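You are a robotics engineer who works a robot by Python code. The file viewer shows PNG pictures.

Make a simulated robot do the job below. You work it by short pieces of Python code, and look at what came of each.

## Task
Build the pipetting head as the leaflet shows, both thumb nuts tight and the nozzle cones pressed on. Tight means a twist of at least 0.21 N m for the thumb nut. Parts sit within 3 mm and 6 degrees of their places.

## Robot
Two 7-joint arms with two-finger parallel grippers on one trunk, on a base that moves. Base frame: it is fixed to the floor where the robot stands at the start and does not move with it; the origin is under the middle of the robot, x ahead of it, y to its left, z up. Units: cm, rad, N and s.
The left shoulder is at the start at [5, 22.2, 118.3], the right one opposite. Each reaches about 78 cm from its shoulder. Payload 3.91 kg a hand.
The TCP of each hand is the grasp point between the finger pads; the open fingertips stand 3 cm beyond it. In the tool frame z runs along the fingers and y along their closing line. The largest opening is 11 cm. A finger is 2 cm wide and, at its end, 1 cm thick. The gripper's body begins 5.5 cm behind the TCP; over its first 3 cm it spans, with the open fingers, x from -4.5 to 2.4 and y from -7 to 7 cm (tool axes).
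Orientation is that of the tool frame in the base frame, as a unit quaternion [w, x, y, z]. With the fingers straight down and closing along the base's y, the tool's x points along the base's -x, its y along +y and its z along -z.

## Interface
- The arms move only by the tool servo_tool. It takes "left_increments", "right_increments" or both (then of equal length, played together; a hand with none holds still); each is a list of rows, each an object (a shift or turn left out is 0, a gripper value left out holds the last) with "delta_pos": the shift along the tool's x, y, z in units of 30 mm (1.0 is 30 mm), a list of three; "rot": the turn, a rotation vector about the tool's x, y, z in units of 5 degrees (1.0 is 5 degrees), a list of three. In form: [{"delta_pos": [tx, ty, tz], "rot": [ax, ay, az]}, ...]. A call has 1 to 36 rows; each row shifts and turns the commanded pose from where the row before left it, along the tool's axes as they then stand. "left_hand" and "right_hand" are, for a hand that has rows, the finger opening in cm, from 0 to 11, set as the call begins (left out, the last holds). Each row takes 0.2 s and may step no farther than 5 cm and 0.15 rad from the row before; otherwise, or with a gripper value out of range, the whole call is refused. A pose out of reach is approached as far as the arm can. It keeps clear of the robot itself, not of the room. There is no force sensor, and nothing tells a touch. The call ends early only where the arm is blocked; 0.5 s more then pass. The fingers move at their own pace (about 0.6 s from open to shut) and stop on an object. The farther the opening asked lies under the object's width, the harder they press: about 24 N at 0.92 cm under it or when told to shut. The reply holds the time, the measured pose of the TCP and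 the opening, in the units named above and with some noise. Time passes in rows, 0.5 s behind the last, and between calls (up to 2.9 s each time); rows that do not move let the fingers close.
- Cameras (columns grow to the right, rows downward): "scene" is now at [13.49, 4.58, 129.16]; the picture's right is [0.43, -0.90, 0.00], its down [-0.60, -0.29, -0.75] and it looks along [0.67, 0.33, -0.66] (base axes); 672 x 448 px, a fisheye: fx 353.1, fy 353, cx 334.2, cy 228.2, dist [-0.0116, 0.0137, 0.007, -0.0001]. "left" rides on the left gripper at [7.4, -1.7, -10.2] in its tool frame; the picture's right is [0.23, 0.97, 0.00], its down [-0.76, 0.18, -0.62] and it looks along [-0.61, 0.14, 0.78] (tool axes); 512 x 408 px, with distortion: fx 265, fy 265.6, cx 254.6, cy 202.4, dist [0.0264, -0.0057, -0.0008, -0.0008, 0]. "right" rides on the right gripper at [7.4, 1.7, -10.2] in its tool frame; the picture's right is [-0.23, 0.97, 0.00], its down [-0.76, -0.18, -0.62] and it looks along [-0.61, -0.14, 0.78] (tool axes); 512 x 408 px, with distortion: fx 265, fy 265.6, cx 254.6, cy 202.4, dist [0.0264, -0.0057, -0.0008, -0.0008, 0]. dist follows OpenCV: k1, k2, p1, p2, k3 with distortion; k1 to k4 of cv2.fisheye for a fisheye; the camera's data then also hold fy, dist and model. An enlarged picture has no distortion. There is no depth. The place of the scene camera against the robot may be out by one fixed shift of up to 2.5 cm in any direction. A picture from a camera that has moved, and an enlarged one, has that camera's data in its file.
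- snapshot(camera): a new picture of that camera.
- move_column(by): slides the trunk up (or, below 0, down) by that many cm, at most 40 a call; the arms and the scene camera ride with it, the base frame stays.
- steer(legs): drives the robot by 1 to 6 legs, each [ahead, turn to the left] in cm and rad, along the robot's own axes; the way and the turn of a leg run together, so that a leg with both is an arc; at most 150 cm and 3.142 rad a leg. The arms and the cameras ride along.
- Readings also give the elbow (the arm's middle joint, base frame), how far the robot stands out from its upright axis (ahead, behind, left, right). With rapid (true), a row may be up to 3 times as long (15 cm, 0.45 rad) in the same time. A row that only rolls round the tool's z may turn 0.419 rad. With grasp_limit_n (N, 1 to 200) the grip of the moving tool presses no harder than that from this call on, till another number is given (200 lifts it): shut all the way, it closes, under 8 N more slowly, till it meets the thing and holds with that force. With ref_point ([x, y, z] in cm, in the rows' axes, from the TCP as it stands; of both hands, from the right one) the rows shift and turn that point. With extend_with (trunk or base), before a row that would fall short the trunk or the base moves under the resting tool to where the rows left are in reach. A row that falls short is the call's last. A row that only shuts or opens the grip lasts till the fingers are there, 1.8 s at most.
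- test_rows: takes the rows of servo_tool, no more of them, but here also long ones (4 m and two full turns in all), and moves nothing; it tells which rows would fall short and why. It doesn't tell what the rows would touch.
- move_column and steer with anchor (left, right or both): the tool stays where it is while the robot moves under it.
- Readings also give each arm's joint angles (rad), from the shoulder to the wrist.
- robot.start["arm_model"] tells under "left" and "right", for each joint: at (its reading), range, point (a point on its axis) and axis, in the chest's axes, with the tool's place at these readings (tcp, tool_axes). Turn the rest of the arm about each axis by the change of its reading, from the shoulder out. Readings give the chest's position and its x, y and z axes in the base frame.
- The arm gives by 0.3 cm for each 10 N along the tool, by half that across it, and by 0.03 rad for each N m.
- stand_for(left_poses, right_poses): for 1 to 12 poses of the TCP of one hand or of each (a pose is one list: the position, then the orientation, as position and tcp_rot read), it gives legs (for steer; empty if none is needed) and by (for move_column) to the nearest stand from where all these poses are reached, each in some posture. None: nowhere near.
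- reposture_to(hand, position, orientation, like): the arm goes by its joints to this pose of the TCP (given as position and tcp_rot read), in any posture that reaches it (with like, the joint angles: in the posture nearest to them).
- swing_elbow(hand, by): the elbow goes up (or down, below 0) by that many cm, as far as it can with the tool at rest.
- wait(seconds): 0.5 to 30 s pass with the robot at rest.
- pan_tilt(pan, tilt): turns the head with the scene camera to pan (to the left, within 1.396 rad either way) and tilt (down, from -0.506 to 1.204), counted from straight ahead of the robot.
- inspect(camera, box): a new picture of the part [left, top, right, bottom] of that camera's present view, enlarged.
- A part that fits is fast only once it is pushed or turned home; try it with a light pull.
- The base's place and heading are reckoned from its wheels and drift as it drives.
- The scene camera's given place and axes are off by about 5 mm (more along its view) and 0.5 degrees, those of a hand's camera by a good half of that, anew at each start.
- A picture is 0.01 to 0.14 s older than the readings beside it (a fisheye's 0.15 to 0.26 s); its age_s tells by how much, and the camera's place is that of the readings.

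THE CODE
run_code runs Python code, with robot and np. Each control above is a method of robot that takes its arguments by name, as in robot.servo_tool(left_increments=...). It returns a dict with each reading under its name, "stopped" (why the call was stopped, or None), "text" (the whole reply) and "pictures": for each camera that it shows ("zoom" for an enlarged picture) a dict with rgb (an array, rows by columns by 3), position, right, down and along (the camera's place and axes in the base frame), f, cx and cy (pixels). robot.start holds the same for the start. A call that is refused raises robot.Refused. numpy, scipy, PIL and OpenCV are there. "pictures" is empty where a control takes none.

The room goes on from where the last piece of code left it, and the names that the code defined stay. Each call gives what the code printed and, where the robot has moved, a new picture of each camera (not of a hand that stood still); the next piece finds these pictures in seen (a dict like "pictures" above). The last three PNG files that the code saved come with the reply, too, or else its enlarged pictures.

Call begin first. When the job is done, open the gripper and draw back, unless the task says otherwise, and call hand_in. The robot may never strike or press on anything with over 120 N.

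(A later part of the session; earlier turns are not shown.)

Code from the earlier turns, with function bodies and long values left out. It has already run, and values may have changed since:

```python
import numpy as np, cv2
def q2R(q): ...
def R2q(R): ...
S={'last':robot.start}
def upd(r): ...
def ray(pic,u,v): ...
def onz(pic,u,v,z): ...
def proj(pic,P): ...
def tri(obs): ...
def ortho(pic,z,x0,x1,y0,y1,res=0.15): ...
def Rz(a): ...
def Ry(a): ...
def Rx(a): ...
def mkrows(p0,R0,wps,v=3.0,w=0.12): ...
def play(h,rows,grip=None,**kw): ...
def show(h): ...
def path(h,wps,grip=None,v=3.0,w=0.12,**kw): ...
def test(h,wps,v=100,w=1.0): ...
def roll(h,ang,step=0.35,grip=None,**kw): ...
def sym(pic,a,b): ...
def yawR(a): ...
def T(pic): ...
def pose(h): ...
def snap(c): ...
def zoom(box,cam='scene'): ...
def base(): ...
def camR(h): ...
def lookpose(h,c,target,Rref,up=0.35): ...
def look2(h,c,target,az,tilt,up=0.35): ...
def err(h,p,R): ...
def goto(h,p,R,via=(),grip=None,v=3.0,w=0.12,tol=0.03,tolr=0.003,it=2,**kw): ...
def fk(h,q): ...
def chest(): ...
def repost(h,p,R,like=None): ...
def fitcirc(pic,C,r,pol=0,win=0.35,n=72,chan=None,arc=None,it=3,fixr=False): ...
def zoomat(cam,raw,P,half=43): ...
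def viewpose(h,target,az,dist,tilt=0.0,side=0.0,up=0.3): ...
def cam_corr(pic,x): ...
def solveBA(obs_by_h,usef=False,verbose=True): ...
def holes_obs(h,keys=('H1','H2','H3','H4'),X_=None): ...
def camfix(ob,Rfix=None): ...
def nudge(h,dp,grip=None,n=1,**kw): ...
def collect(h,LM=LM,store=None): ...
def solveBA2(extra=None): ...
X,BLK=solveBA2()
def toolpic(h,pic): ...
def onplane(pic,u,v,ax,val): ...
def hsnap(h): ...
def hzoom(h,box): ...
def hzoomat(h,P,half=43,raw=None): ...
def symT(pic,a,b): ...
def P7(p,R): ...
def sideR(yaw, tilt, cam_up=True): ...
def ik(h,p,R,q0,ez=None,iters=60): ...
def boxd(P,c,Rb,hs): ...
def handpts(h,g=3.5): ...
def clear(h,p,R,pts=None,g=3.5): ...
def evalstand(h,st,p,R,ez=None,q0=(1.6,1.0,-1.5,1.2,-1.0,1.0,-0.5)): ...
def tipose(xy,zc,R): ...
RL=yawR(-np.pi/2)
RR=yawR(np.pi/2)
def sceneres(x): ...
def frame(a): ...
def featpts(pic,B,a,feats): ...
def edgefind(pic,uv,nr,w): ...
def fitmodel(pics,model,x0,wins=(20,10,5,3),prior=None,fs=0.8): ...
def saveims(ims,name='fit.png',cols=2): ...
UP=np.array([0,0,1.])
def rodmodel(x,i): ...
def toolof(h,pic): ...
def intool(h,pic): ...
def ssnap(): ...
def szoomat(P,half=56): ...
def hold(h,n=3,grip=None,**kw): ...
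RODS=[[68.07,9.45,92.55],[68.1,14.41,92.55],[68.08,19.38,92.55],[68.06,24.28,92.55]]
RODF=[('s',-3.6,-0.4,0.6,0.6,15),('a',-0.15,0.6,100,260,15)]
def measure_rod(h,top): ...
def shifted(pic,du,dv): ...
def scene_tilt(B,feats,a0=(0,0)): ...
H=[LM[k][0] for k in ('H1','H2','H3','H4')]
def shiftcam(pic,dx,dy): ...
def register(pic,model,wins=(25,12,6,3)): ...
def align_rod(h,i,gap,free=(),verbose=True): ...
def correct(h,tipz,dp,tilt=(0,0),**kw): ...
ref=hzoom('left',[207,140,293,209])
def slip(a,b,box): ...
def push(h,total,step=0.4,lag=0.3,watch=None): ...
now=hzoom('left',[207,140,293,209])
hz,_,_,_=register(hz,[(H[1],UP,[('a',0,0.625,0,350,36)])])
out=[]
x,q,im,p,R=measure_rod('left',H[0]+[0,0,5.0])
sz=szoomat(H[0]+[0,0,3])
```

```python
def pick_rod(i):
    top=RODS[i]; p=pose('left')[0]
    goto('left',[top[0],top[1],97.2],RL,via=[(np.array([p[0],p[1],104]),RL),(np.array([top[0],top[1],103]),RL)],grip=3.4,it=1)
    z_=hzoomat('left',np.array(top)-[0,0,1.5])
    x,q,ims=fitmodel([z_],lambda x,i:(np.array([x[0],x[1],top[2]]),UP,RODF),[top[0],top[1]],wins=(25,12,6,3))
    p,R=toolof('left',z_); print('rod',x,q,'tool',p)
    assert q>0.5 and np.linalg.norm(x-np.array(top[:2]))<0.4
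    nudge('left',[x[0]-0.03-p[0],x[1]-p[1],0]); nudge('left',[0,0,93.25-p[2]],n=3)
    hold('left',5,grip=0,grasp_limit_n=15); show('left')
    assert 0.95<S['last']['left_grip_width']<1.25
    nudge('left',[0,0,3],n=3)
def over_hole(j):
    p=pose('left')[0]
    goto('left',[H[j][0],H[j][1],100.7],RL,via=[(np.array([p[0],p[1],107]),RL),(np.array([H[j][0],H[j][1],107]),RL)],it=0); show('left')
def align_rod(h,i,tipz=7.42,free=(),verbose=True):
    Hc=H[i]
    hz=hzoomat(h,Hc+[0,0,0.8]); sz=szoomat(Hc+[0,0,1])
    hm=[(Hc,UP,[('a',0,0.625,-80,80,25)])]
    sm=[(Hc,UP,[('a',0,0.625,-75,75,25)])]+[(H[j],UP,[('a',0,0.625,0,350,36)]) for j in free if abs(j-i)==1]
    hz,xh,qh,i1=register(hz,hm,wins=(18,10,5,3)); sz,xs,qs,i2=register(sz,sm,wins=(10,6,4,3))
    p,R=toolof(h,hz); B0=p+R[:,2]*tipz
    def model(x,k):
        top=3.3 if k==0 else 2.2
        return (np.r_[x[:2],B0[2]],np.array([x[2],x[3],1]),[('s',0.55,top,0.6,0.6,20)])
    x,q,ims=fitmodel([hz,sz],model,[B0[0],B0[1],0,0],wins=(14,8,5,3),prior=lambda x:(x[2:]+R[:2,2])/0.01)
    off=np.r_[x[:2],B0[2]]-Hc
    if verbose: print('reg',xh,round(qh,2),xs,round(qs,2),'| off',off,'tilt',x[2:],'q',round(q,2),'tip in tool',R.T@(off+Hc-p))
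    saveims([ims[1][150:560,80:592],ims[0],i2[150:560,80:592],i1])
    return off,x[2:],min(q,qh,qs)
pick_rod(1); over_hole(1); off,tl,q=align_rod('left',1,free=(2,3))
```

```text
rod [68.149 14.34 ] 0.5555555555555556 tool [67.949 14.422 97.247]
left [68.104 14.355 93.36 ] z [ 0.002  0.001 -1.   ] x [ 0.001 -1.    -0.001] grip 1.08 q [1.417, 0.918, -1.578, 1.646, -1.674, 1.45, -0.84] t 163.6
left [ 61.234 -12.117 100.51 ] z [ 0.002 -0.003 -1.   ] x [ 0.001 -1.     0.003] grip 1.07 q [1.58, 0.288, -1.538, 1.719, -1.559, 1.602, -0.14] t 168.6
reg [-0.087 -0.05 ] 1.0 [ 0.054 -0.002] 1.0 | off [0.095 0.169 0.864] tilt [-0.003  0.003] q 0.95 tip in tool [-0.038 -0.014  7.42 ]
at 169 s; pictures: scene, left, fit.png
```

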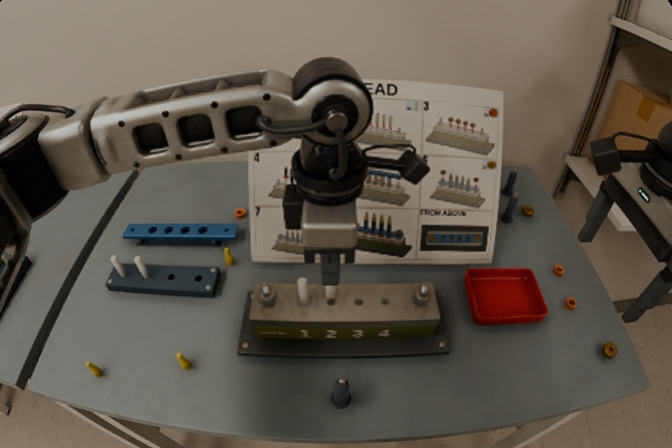

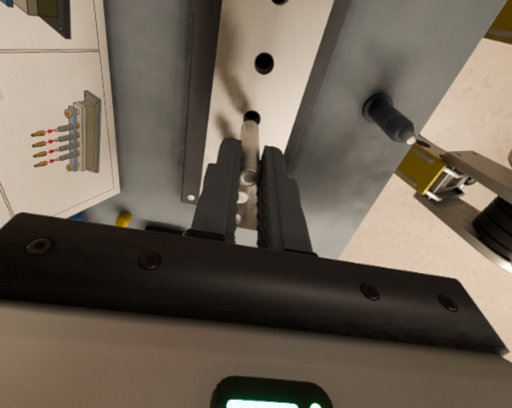

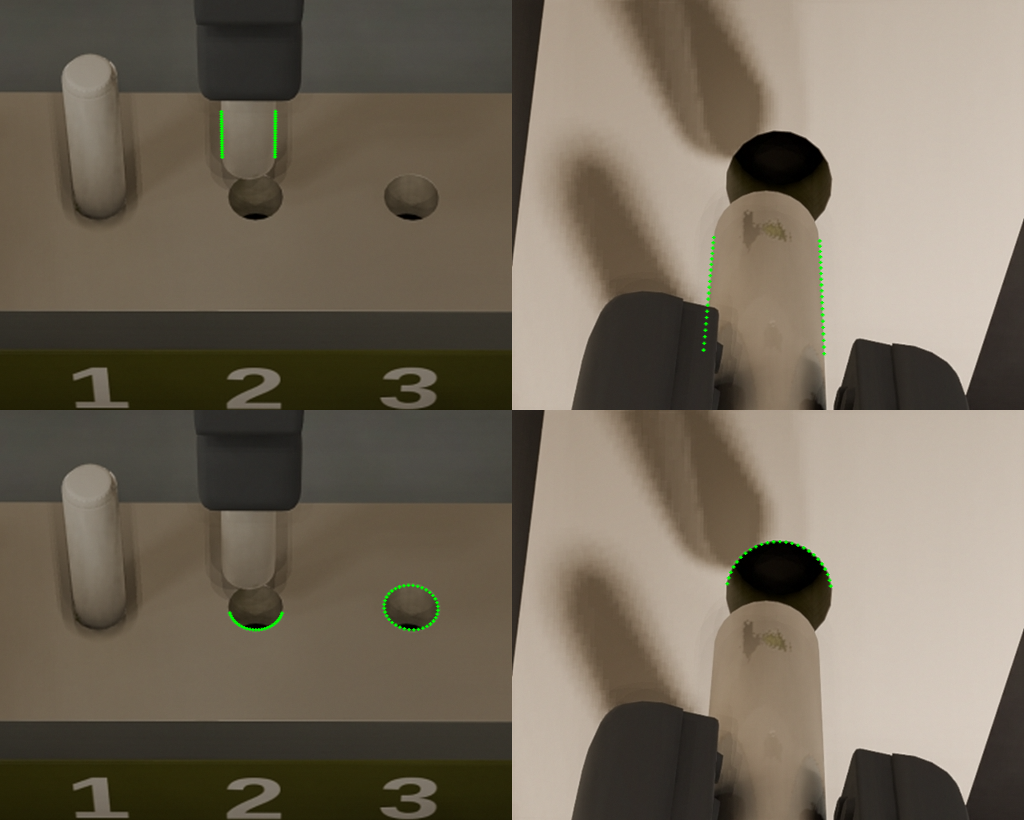

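```python
def insert_rod(j,off,free):
    for k in range(4):
        nudge('left',[-off[0]*0.9,-off[1]*0.9,0.35-off[2]])
        off,tl,q=align_rod('left',j,free=free)
        assert q>0.6
        if np.linalg.norm(off[:2])<0.07: break
    assert np.linalg.norm(off[:2])<0.12
    nudge('left',[-off[0]*0.5,-off[1]*0.5,-0.9-off[2]],n=6); show('left')
    p=push('left',1.3,step=0.33)
    return p
def release_rod():
    nudge('left',[0,0,0.35]); hold('left',3,grip=2.6); nudge('left',[0,0,4],n=4)
p=insert_rod(1,off,(2,3))
if p[2]<98.35: release_rod()
sz=szoomat(H[1]+[0,0,3])
```

```text
reg [ 0.13  -0.026] 1.0 [ 0.039 -0.001] 1.0 | off [-0.057  0.122  0.3  ] tilt [-0.007 -0.   ] q 0.72 tip in tool [-0.208  0.02   7.42 ]
reg [0.004 0.067] 0.92 [ 0.052 -0.01 ] 1.0 | off [ 0.064 -0.045  0.369] tilt [-0.007  0.003] q 0.94 tip in tool [-0.139  0.001  7.42 ]
reg [0.07  0.045] 1.0 [ 0.052 -0.009] 1.0 | off [ 0.093 -0.154  0.439] tilt [0.001 0.004] q 0.84 tip in tool [ 0.02  -0.014  7.42 ]
reg [ 0.059 -0.131] 1.0 [ 0.047 -0.009] 1.0 | off [ 0.006 -0.057  0.314] tilt [-0.004  0.003] q 0.78 tip in tool [ 0.042 -0.037  7.42 ]
left [ 61.122 -12.344  98.81 ] z [ 0.006 -0.001 -1.   ] x [ 0.001 -1.     0.001] grip 1.07 q [1.55, 0.286, -1.562, 1.726, -1.595, 1.573, -0.131] t 172.0
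0.33 [ 61.098 -12.421  98.48 ] lag 0.0 1.07 
0.66 [ 61.21 -12.33  98.1 ] lag -0.05 1.07 
0.99 [ 61.23  -12.367  97.82 ] lag -0.0 1.07 
1.3 [ 61.214 -12.352  97.81 ] lag 0.3 1.07
at 178 s; pictures: scene, left, fit.png
```

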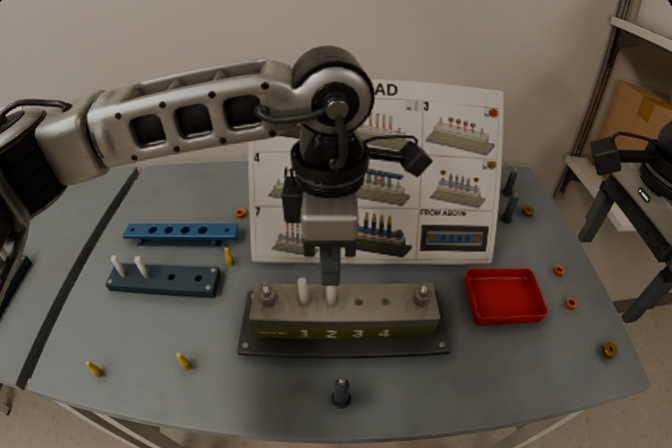

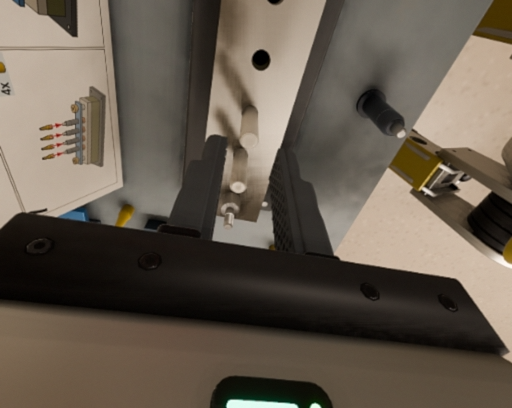

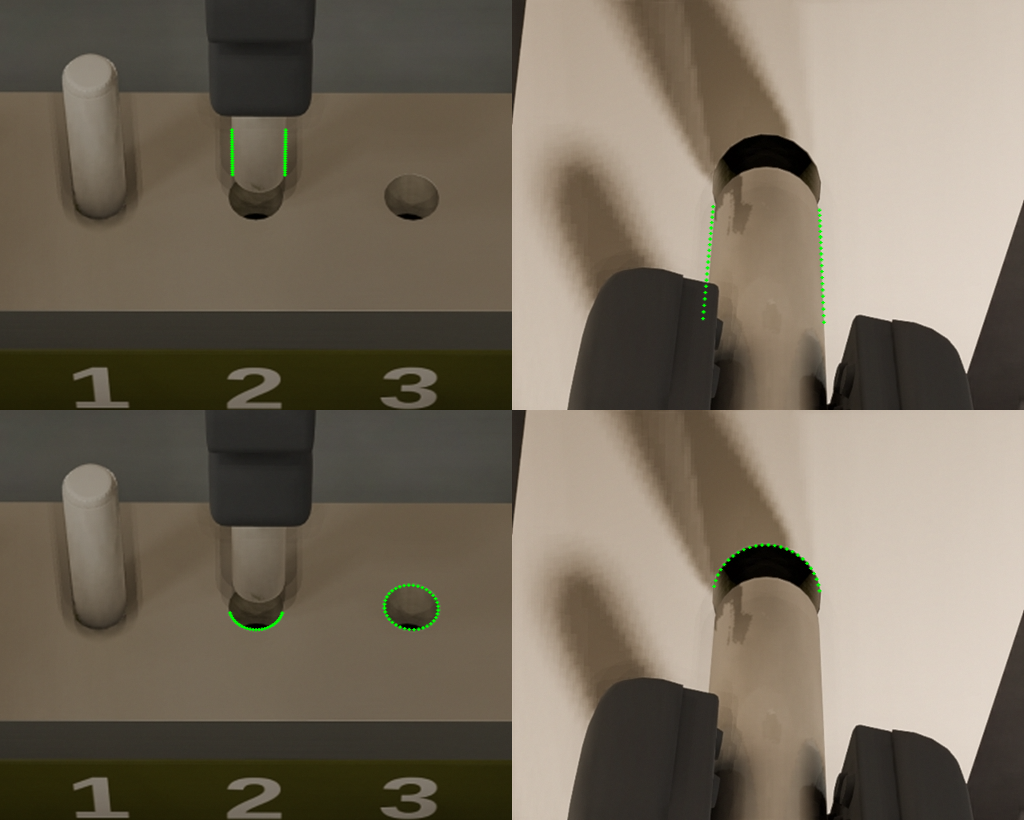

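```python
def insert_rod(j,off,free):
    for k in range(5):
        nudge('left',[-off[0]*0.8,-off[1]*0.8,0.3-off[2]])
        off,tl,q=align_rod('left',j,free=free)
        assert q>0.6
        if np.linalg.norm(off[:2])<0.08: break
    assert np.linalg.norm(off[:2])<0.12
    nudge('left',[0,0,-0.9-off[2]],n=6); show('left')
    p=push('left',1.5,step=0.3,lag=0.25)
    return p
for i in (2,3):
    pick_rod(i); over_hole(i); off,tl,q=align_rod('left',i,free=(3,) if i==2 else ())
    assert q>0.6 and np.linalg.norm(off[:2])<0.5
    p=insert_rod(i,off,(3,) if i==2 else ())
    assert p[2]<98.35
    release_rod()
goto('left',[58,6,106],RL,via=[(np.array([61.2,-19.4,106]),RL)],it=0)
sz=szoomat([61.2,-14.1,94.5],60); saveims([sz['rgb']])
```

```text
rod [68.259 19.416] 0.5777777777777777 tool [68.245 19.593 97.137]
left [68.146 19.398 93.33 ] z [ 0.  0. -1.] x [ 0.001 -1.     0.   ] grip 1.1 q [1.4, 1.014, -1.543, 1.607, -1.667, 1.456, -0.974] t 185.1
left [ 61.247 -15.764 100.69 ] z [-0.001  0.002 -1.   ] x [ 0.001 -1.    -0.002] grip 1.1 q [1.552, 0.162, -1.538, 1.62, -1.588, 1.604, -0.115] t 190.4
reg [0.12  0.027] 1.0 [ 0.017 -0.003] 1.0 | off [-0.051  0.125  0.979] tilt [-0.005 -0.004] q 0.94 tip in tool [-0.113  0.001  7.42 ]
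reg [ 0.011 -0.107] 0.88 [0.022 0.029] 0.95 | off [-0.029  0.051  0.103] tilt [-0.006 -0.003] q 0.71 tip in tool [-0.312  0.058  7.421]
left [ 61.233 -15.979  98.94 ] z [ 0.     0.003 -1.   ] x [-0.001 -1.    -0.003] grip 1.1 q [1.534, 0.161, -1.553, 1.614, -1.606, 1.587, -0.119] t 192.4
0.3 [ 61.27  -15.928  98.68 ] lag 0.04 1.1 
0.6 [ 61.148 -16.152  98.3  ] lag -0.04 1.1 
0.9 [ 61.195 -15.999  98.08 ] lag 0.04 1.1 
1.2 [ 61.274 -15.981  97.92 ] lag 0.18 1.1 
1.5 [ 61.267 -15.969  97.91 ] lag 0.47 1.1 
rod [68.126 24.41 ] 0.6 tool [68.181 24.38  97.165]
left [68.08  24.328 92.85 ] z [-0.003  0.    -1.   ] x [-0.002 -1.    -0.   ] grip 1.09 q [1.401, 1.089, -1.543, 1.536, -1.642, 1.445, -1.124] t 206.2
left [ 61.575 -19.644 101.07 ] z [-0.003  0.    -1.   ] x [-0.002 -1.    -0.   ] grip 1.09 q [1.587, 0.038, -1.534, 1.485, -1.557, 1.607, -0.127] t 212.2
reg [ 0.038 -0.068] 1.0 [ 0.034 -0.007] 1.0 | off [ 0.329 -0.045  1.273] tilt [0.    0.004] q 0.75 tip in tool [-0.049 -0.008  7.42 ]
reg [-0.068 -0.009] 1.0 [ 0.038 -0.01 ] 1.0 | off [ 0.01  -0.157  0.199] tilt [-0.003  0.063] q 0.59 tip in tool [ 0.187 -0.027  7.42 ]
Traceback (most recent call last):
  File "code46", line 14, in <module>
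    p=insert_rod(i,off,(3,) if i==2 else ())
  File "code46", line 5, in insert_rod
    assert q>0.6
           ^^^^^
AssertionError
at 213 s; pictures: scene, left, fit.png
```

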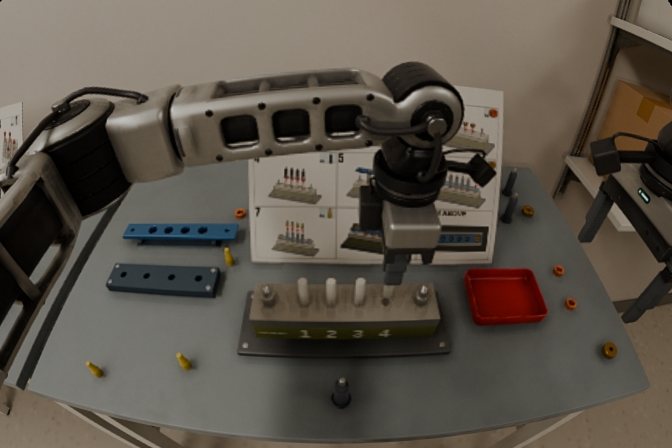

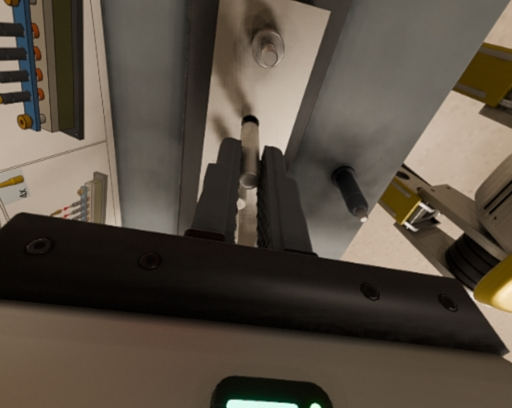

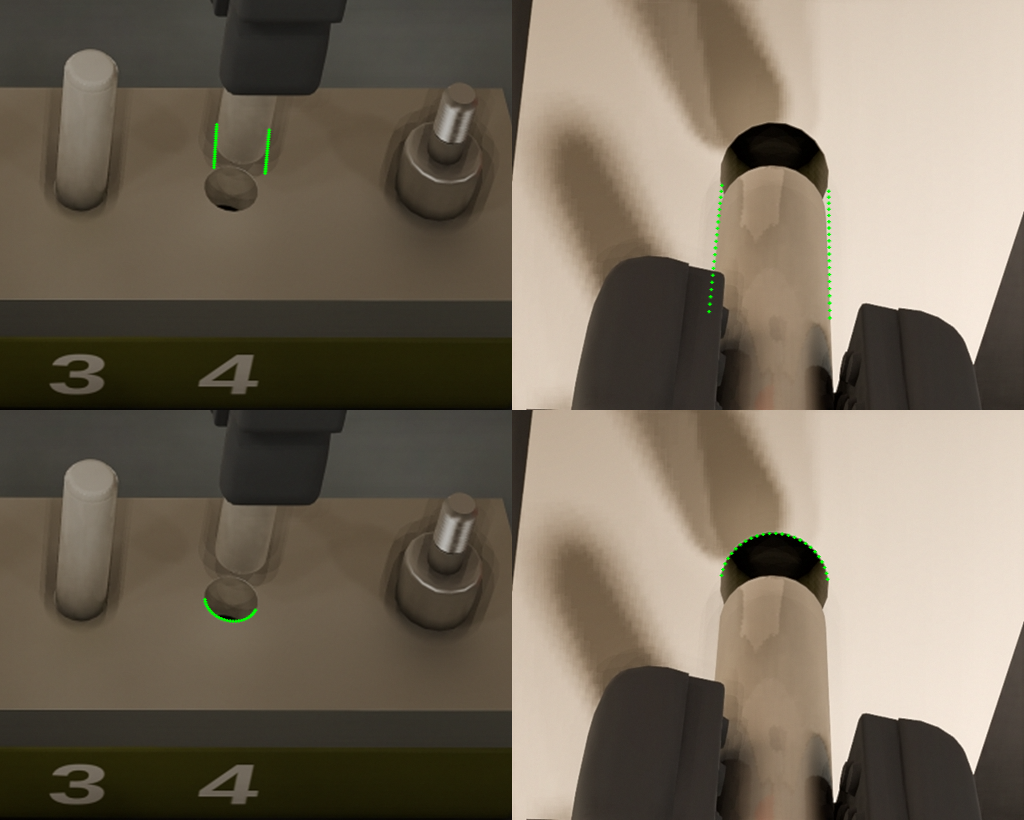

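```python
off,tl,q=align_rod('left',3,tipz=6.8)
for k in range(4):
    nudge('left',[-off[0]*0.8,-off[1]*0.8,0.3-off[2]])
    off,tl,q=align_rod('left',3,tipz=6.8)
    if np.linalg.norm(off[:2])<0.08: break
show('left')
```

```text
reg [-0.068 -0.009] 1.0 [ 0.038 -0.01 ] 1.0 | off [ 0.022 -0.036  0.82 ] tilt [ 0.    -0.004] q 0.71 tip in tool [ 0.067 -0.04   6.8  ]
reg [ 0.082 -0.062] 0.88 [ 0.033 -0.009] 1.0 | off [-0.02   0.048  0.319] tilt [ 0.002 -0.002] q 0.89 tip in tool [-0.034 -0.007  6.8  ]
left [ 61.253 -19.534  99.48 ] z [-0.003  0.    -1.   ] x [-0.002 -1.    -0.   ] grip 1.09 q [1.562, 0.044, -1.557, 1.503, -1.578, 1.583, -0.115] t 213.3
at 213 s; pictures: scene, left, fit.png
```

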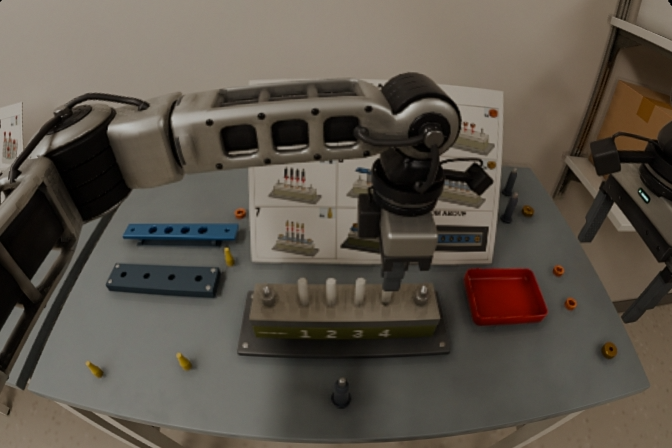

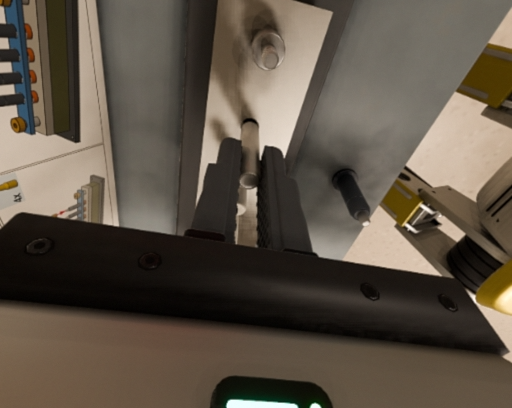

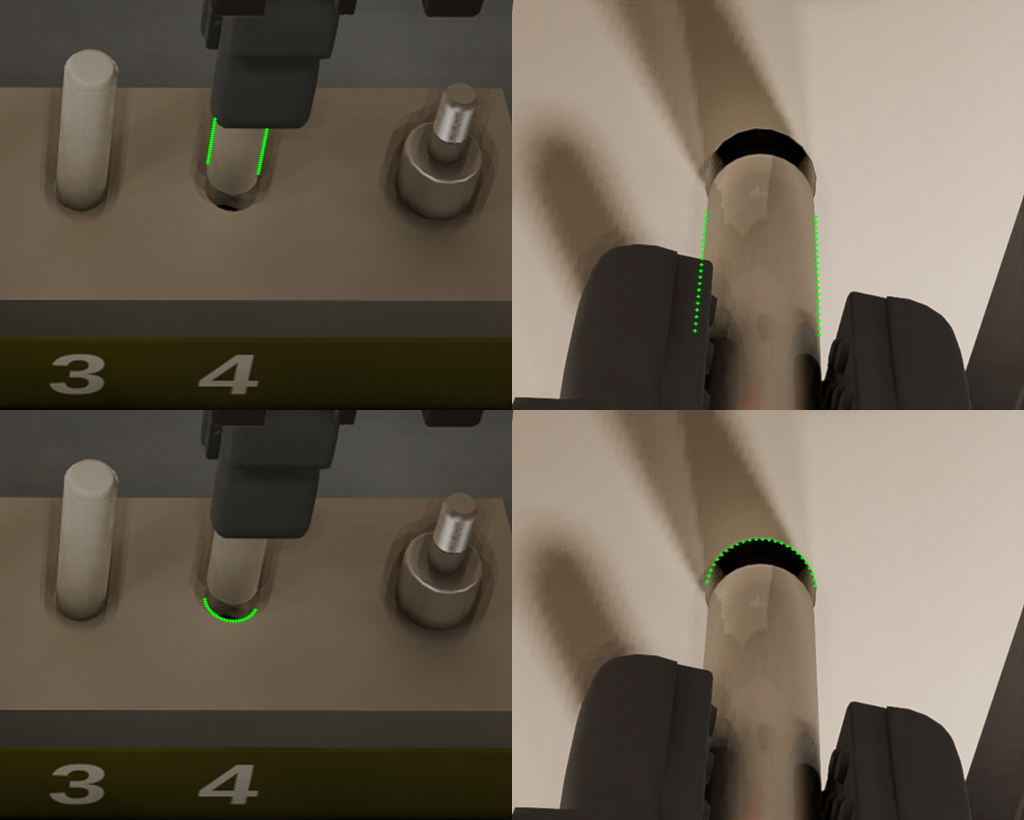

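```python
nudge('left',[0,0,-1.2],n=6); show('left')
p=push('left',1.5,step=0.3,lag=0.25)
assert p[2]<97.9
release_rod()
goto('left',[58,8,106],RL,via=[(np.array([61.2,-19.4,106]),RL)],it=0)
sz=szoomat([61.2,-14.1,94.5],60); saveims([sz['rgb']])
```

```text
left [ 61.238 -19.55   98.32 ] z [-0.001 -0.006 -1.   ] x [-0.002 -1.     0.006] grip 1.09 q [1.541, 0.049, -1.573, 1.508, -1.599, 1.56, -0.115] t 214.8
0.3 [ 61.143 -19.552  98.11 ] lag 0.09 1.09 
0.6 [ 61.17  -19.498  97.62 ] lag -0.1 1.09 
0.9 [ 61.299 -19.454  97.54 ] lag 0.12 1.09 
1.2 [ 61.296 -19.463  97.54 ] lag 0.42 1.09
at 223 s; pictures: scene, left, fit.png
```

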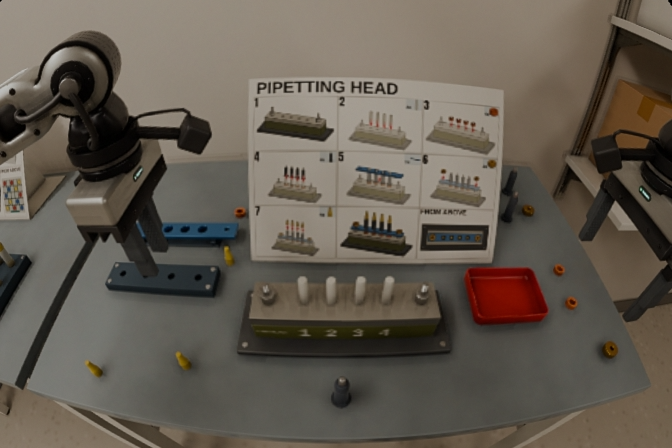

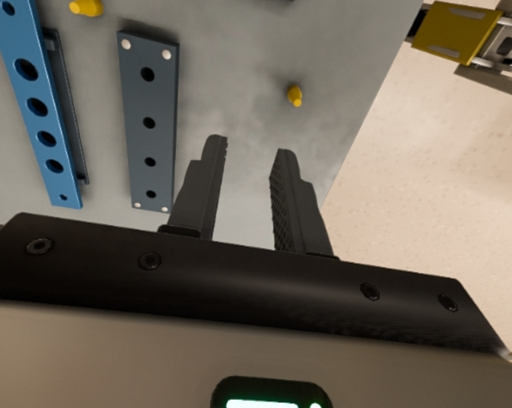

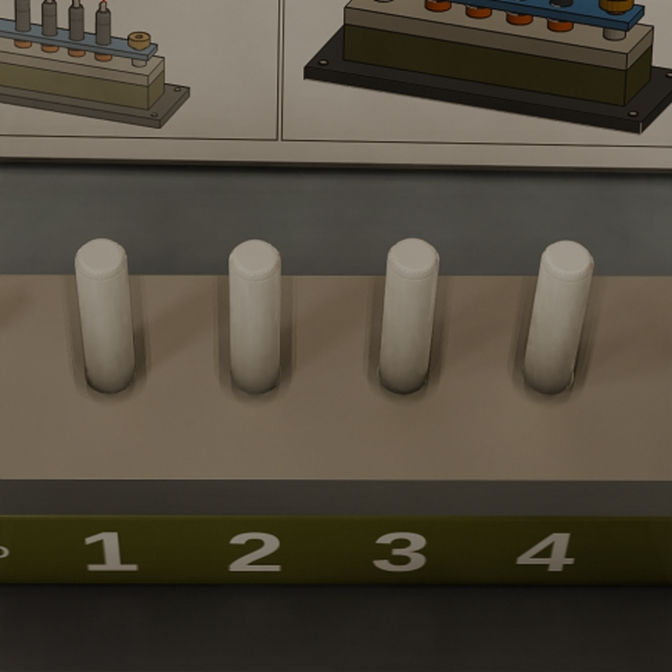

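```python
sr=ssnap()
ring3=onz(sr,571,303,86.9); nut1=onz(sr,610,349,87.2); ring2=onz(sr,559,270,86.9); print(ring3,nut1,ring2)
VR=[];VN=[]
for p,R in [(np.array([58,-52,97.]),RR),(np.array([58,-47,96.]),RR@Ry(-0.55)),(np.array([60,-55,97.]),yawR(0.2)@Ry(0.2))]:
    print(test('right',[(p,R)]))
    goto('right',p,R,grip=11,it=0); raw=hsnap('right'); print(proj(raw,ring3),proj(raw,nut1))
    VR.append(hzoomat('right',ring3,raw=raw)); VN.append(hzoomat('right',nut1,raw=raw))
saveims([v['rgb'] for v in VR+VN],cols=3)
```

```text
[ 62.466 -53.893  86.9  ] [ 52.127 -57.631  87.2  ] [ 70.218 -54.927  86.9  ]
every row is in reach
[312.898 123.749] [204.331 188.411]
every row is in reach
[310.078 105.623] [206.48  157.754]
every row is in reach
[244.283 104.294] [289.653 222.481]
at 229 s; pictures: scene, right, fit.png
```

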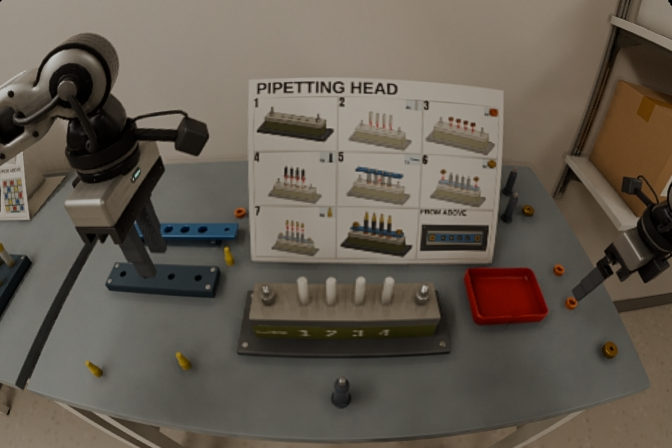

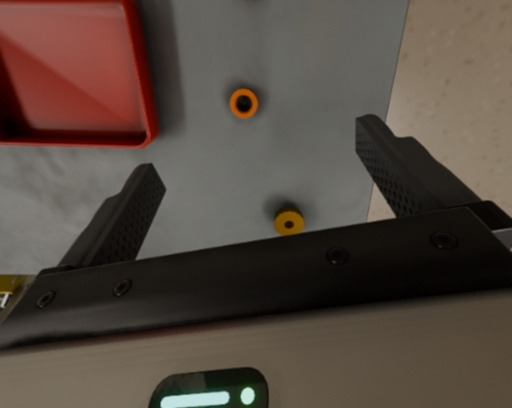

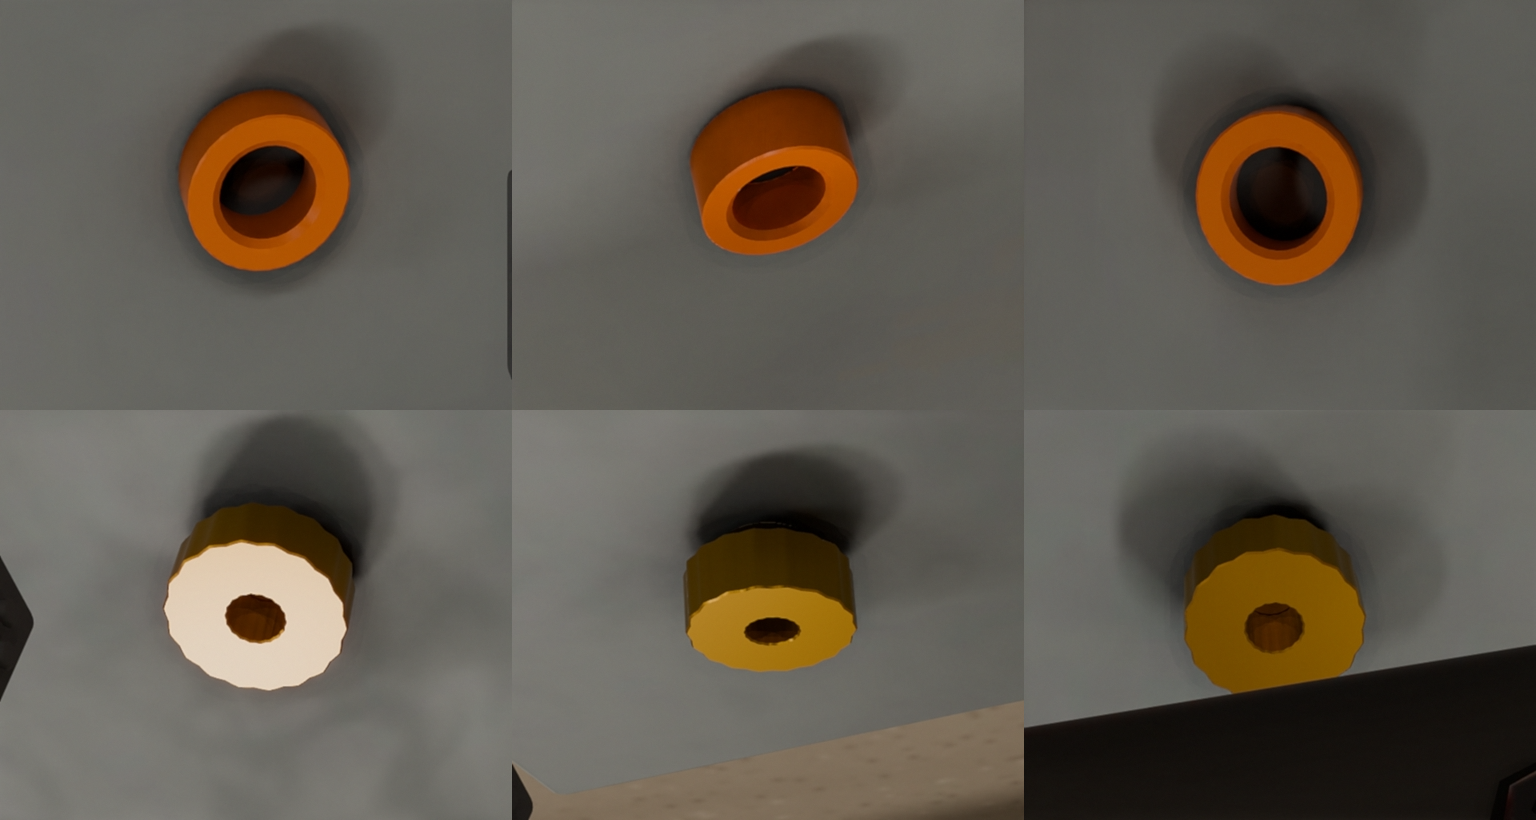

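```python
cr=tri([(VR[0],268,192),(VR[1],779-512,200),(VR[2],1279-1024,197)]); cn=tri([(VN[0],256,617-410),(VN[1],772-512,630-410),(VN[2],1275-1024,628-410)])
print(cr,cn)
def fit_multi(pics,c0,featf,p0,wins=(14,8,4,3)):
    ps=[]
    for pic in pics:
        ps.append(pic)
    n=len(p0)
    def model(x,i):
        o=x[n+2*i:n+2*i+2]
        return (np.array(c0)+o[0]*pics[i]['right']+o[1]*pics[i]['down'],UP,featf(x[:n],i))
    return fitmodel(pics,model,list(p0)+[0]*(2*len(pics)),wins=wins)
x,q,ims=fit_multi(VR,cr[0],lambda y,i:[('a',0,y[0],110,250,20),('a',-y[1],y[0],-60,60,12),('a',-y[3],y[2],-60,60,12)],[1.1,1.1,0.63,0.15]); print('ring',x,q)
x2,q,ims2=fit_multi(VN[:2],cn[0],lambda y,i:[('a',0,y[0],110,250,30),('a',-y[1],y[0],-60,60,20),('a',0,y[2],0,350,20)],[1.4,1.1,0.45]); print('nut',x2,q)
saveims(ims+ims2,cols=3)
e=[onz(VN[1],520-512+35,793-410,86.1)]; print(e)
```

```text
(array([ 62.596, -53.813,  86.903]), [0.08184920746974374, 0.02259403250151025, 0.07822523913352451]) (array([ 52.161, -57.531,  87.527]), [0.0638398945946127, 0.01536886271173431, 0.06999371019659537])
ring [ 1.047  0.947  0.627  0.054  0.044 -0.043  0.018  0.044  0.029  0.097] 0.9848484848484849
nut [ 1.362  1.089  0.445  0.019 -0.04   0.012  0.007] 0.8857142857142857
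[array([ 44.679, -64.394,  86.1  ])]
at 229 s; pictures: fit.png
```

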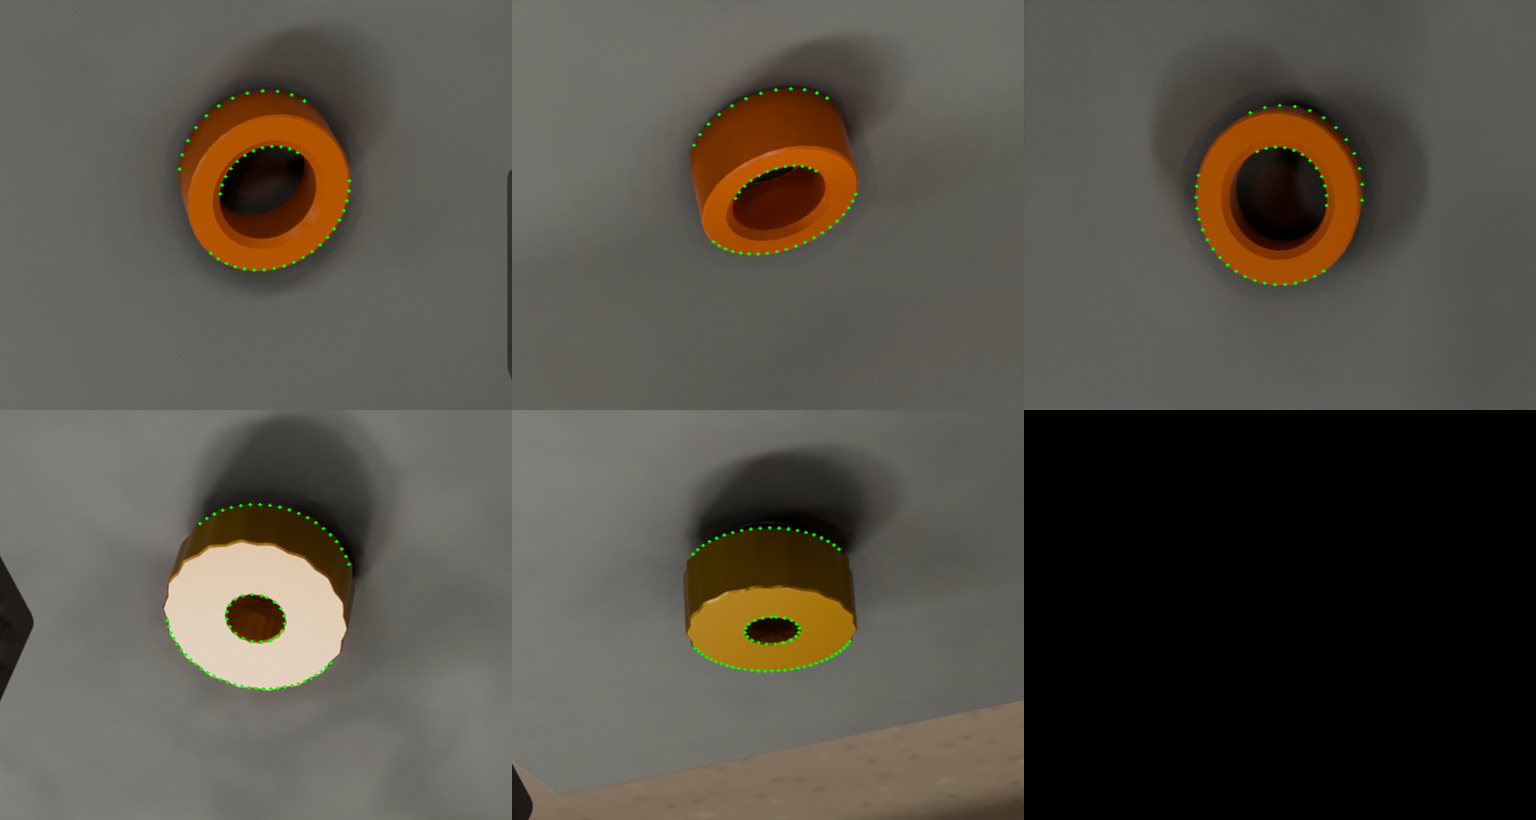

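```python
ZT=85.92
RINGF=[('a',0,1.047,110,250,20),('a',-0.947,1.047,-60,60,14),('a',-0.054,0.627,-60,60,12)]
RINGH=[('a',0,1.047,135,225,16),('a',-0.947,1.047,-40,40,12),('a',-0.054,0.627,-60,60,14)]
def locate(h,top,feats,zoff=-0.5,wins=(30,15,7,3),sdz=0.08,half=43):
    top=np.array(top,float); z_=hzoomat(h,top+[0,0,zoff],half)
    x,q,ims=fitmodel([z_],lambda x,i:(x,UP,feats),top,wins=wins,prior=lambda x:(x[2]-top[2])/sdz*2)
    p,R=toolof(h,z_); return x,q,ims[0],p,R
def held(h,tip,feats,zoff=0.5,wins=(20,10,5,3),sdz=0.1,half=43):
    """pose of a held part in the tool frame"""
    tip=np.array(tip,float); raw=intool(h,hsnap(h)); z_=intool(h,cam_corr(zoomat(h,raw,tip+[0,0,zoff],half),X[h]))
    x,q,ims=fitmodel([z_],lambda x,i:(x,-UP,feats),tip,wins=wins,prior=lambda x:(x[2]-tip[2])/sdz*2)
    return x,q,ims[0]
def pick(h,top,feats,R,ztcp,opening,width,hover=1.3,via=None,force=15,lift=2.5,zoff=-0.5):
    top=np.array(top,float); p=pose(h)[0]; zh=top[2]+3+hover
    if via is None: via=[(np.array([p[0],p[1],max(p[2],zh+3)]),pose(h)[1]),(np.array([top[0],top[1],max(p[2],zh+3)]),R)]
    goto(h,[top[0],top[1],zh],R,via=via,grip=opening,it=1)
    x,q,im,p,Rt=locate(h,top,feats,zoff); print('part',x,round(q,2),'tool',p)
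    saveims([im])
    assert q>0.7 and np.linalg.norm(x-top)<1.0
    dz=(ztcp-top[2])+x[2]-p[2]
    nudge(h,[x[0]-p[0],x[1]-p[1],dz+0.7],n=3)
    x2,q,im2,p,Rt=locate(h,x,feats,zoff,wins=(15,7,3)); print('part',x2,round(q,2),'tool',p)
    saveims([im,im2])
    assert q>0.5 and np.linalg.norm(x2-x)<0.5
    nudge(h,[x2[0]-p[0],x2[1]-p[1],(ztcp-top[2])+x2[2]-p[2]],n=2)
    hold(h,5,grip=0,grasp_limit_n=force); show(h)
    assert abs(S['last'][h+'_grip_width']-width)<0.3
    nudge(h,[0,0,lift],n=3)
pick('right',[62.6,-53.8,86.9],RINGF,RR,89.08,4.2,2.0)
x,q,im=held('right',[0,0,2.18],RINGH); print(x,q); saveims([im],'held.png'); RT_=x
```

```text
part [ 62.461 -54.022  86.9  ] 0.09 tool [ 62.599 -53.663  91.312]
Traceback (most recent call last):
  File "code51", line 29, in <module>
    pick('right',[62.6,-53.8,86.9],RINGF,RR,89.08,4.2,2.0)
    ~~~~^^^^^^^^^^^^^^^^^^^^^^^^^^^^^^^^^^^^^^^^^^^^^^^^^^
  File "code51", line 19, in pick
    assert q>0.7 and np.linalg.norm(x-top)<1.0
           ^^^^^^^^^^^^^^^^^^^^^^^^^^^^^^^^^^^
AssertionError
at 234 s; pictures: scene, right, fit.png
```

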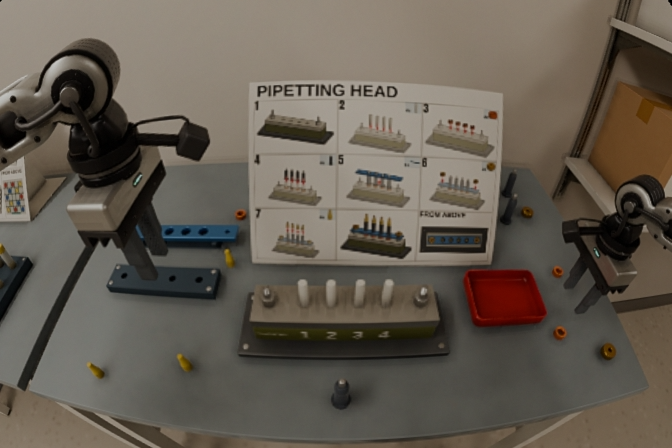

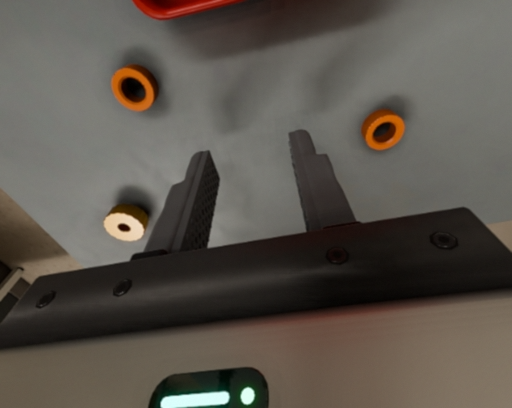

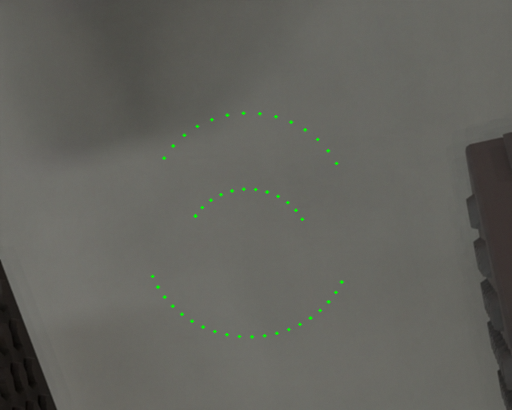

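```python
print(S['last']['text']); show('right')
raw=hsnap('right'); print(onz(raw,133,88,86.9),onz(raw,384,132,86.9),onz(raw,125,225,87.5))
sr=ssnap(); print(onz(sr,559,332,86.9),onz(sr,557,271,86.9))
import os; print(sorted(os.listdir('.'))[-20:])
z_=hzoom('right',[90,50,176,119])
```

```text
t: 234.3
left_position: [53.21, 24.58, 106.11]
left_tcp_rot: [-0.001, 0.804, -0.594, -0.001]
left_grip_width: 2.59
left_joint angles: [1.63, 0.962, -1.408, 2.101, -1.435, 1.737, -0.419]
left_elbow: [33.07, 44.57, 119.9]
right_position: [75.66, -32.82, 91.25]
right_tcp_rot: [0.002, 0.592, 0.806, -0.002]
right_grip_width: 4.19
right_joint angles: [1.066, 1.279, -1.232, 1.691, -1.73, 1.445, -1.173]
right_elbow: [52.56, -49.53, 114.3]
right joints allow a turn about the tool's z of: [4.189, -1.745]
trunk travel left (down, up): [-42.7, 5.6]
robot x, y, heading: [24.0, -5.8, 0.305]
stands out: [47.0, 29.3, 51.7, 56.3]
chest position: [24.01, -6.03, 118.68]
chest axes: [[0.955, 0.2967, 0.0001], [-0.2967, 0.955, 0.0], [0.0, -0.0001, 1.0]]
head pan, tilt: [0.002, 0.752]
right [ 62.582 -53.713  91.25 ] z [-0.001 -0.006 -1.   ] x [-0.004  1.    -0.006] grip 4.19 q [1.066, 1.279, -1.232, 1.691, -1.73, 1.445, -1.173] t 234.3
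[ 57.255 -49.174  86.9  ] [ 70.204 -54.682  86.9  ] [ 52.176 -57.505  87.5  ]
[ 57.365 -49.101  86.9  ] [ 70.478 -54.883  86.9  ]
['.link', '.mark', '.new', '.shown', 'a.png', 'fit.png', 'ft.png', 'look0.png', 'look1.png', 'look2.png', 'now.json', 'o.png', 'pics', 'printed.txt']
at 234 s; pictures: 621_zoom.png
```

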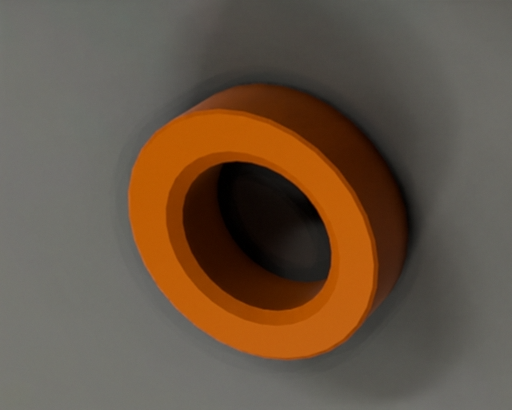

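```python
print('tray corner',onz(raw,160,19,88.3),onz(raw,133,0,88.3))
def pick(h,top,feats,R,ztcp,opening,width,hover=1.5,via=None,force=15,lift=2.5,zoff=-0.5):
    top=np.array(top,float); p=pose(h)[0]; zh=top[2]+3+hover
    if via is None: via=[(np.array([p[0],p[1],max(p[2],zh+4)]),pose(h)[1])]
    goto(h,[top[0],top[1],zh+4],R,via=via,grip=opening,it=0)
    x,q,im,p,Rt=locate(h,top,feats,zoff); print('part',x,round(q,2),'tool',p); saveims([im])
    assert q>0.6 and np.linalg.norm(x-top)<1.0
    goto(h,[x[0],x[1],zh],R,v=1.0,it=0)
    x,q,im,p,Rt=locate(h,[x[0],x[1],top[2]],feats,zoff); print('part',x,round(q,2),'tool',p); saveims([im])
    assert q>0.6 and np.linalg.norm(x-top)<1.0
    dz=(ztcp-top[2])+x[2]-p[2]
    nudge(h,[x[0]-p[0],x[1]-p[1],0]) if np.linalg.norm(x[:2]-p[:2])>0.25 else None
    nudge(h,[x[0]-p[0],x[1]-p[1],dz+0.6] if np.linalg.norm(x[:2]-p[:2])<=0.25 else [0,0,dz+0.6],n=4)
    x2,q,im2,p,Rt=locate(h,[x[0],x[1],top[2]],feats,zoff,wins=(15,7,3)); print('part',x2,round(q,2),'tool',p)
    saveims([im,im2])
    assert q>0.4 and np.linalg.norm(x2-x)<0.5
    nudge(h,[x2[0]-p[0],x2[1]-p[1],(ztcp-top[2])+x2[2]-p[2]],n=2)
    hold(h,5,grip=0,grasp_limit_n=force); show(h)
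    assert abs(S['last'][h+'_grip_width']-width)<0.3
    nudge(h,[0,0,lift],n=3)
pick('right',[57.27,-49.17,86.9],RINGF,yawR(np.pi/4),89.08,3.6,2.0)
x,q,im=held('right',[0,0,2.18],RINGH); print(x,q); saveims([im],'held.png'); RT_=x
```

```text
tray corner [ 60.391 -46.766  88.3  ] [ 59.633 -45.974  88.3  ]
part [ 57.161 -49.193  86.951] 0.93 tool [ 57.239 -49.155  95.325]
part [ 57.255 -49.239  86.973] 0.98 tool [ 57.133 -49.242  91.411]
part [ 57.319 -49.174  87.034] 0.96 tool [ 57.416 -49.135  89.809]
right [ 57.2   -49.149  89.14 ] z [-0.006  0.    -1.   ] x [ 0.706  0.708 -0.004] grip 2.04 q [0.944, 1.361, -1.234, 1.967, -1.792, 1.37, -0.178] t 241.6
[-0.01  -0.012  2.163] 0.8571428571428571
at 243 s; pictures: scene, right, fit.png, held.png
```

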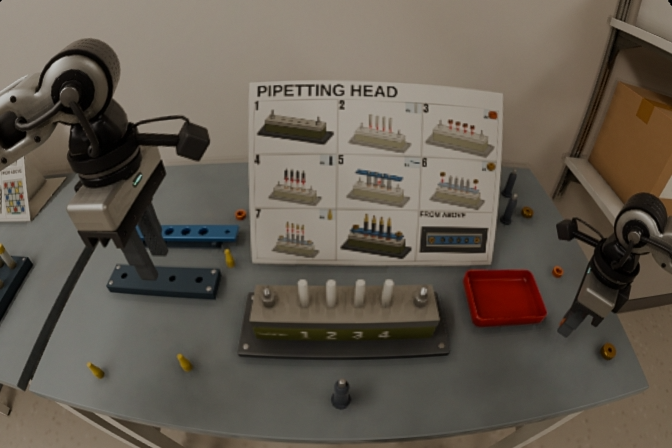

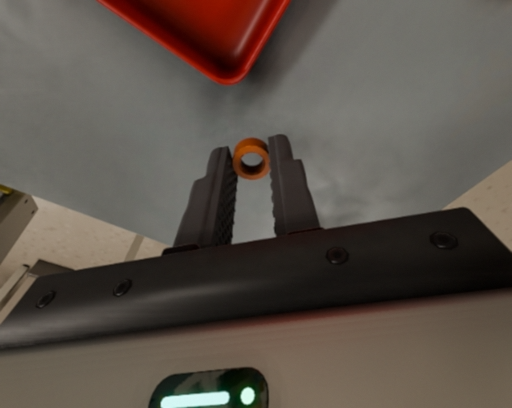

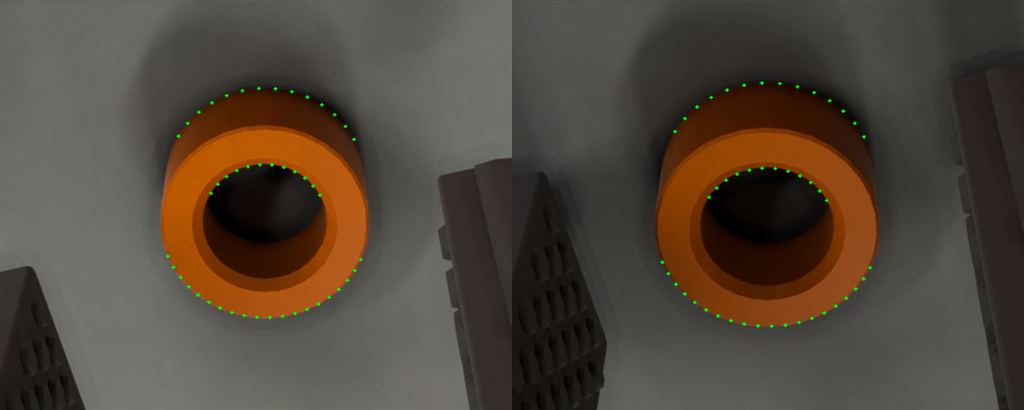

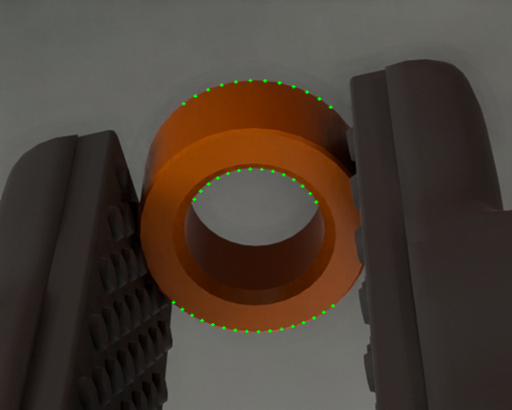

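```python
ZRT=97.22
RODT=[('s',-3.8,-0.6,0.6,0.6,15),('a',-0.12,0.585,110,250,15)]
def carry(h,xy,z,R,zs=106):
    p,R0=pose(h)
    return goto(h,[xy[0],xy[1],z],R,via=[(np.array([p[0],p[1],max(zs,p[2])]),R0),(np.array([xy[0],xy[1],zs]),R)],it=0) if z>=zs else (path(h,[(np.array([p[0],p[1],max(zs,p[2])]),R0),(np.array([xy[0],xy[1],zs]),R)]),goto(h,[xy[0],xy[1],z],R,v=1.0,it=0))
def rodtop(h,j,feats=RODT,wins=(20,10,5,3)):
    top=np.r_[H[j][:2],ZRT]; z_=hzoomat(h,top-[0,0,1.0])
    x,q,ims=fitmodel([z_],lambda x,i:(np.r_[x[:2],ZRT],np.r_[x[2:4],1],feats),[top[0],top[1],0,0],wins=wins,prior=lambda x:x[2:]/0.01)
    p,R=toolof(h,z_); return np.r_[x[:2],ZRT],q,ims[0],p,R
carry('right',H[3],104.2,RR); show('right')
t,q,im,p,R=rodtop('right',3); print(t,q,p,t-(p+R@(RT_+[0,0,1.0])))
saveims([im,szoomat(t)['rgb'][130:540,80:592]])
```

```text
right [ 61.166 -19.476 103.91 ] z [ 0.004  0.001 -1.   ] x [0.002 1.    0.001] grip 2.04 q [1.548, 0.485, -1.426, 1.854, -1.557, 1.703, -0.201] t 247.1
[ 61.195 -19.4    97.22 ] 0.7777777777777778 [ 61.224 -19.289 103.969] [-0.032 -0.107 -3.585]
at 247 s; pictures: scene, right, fit.png
```

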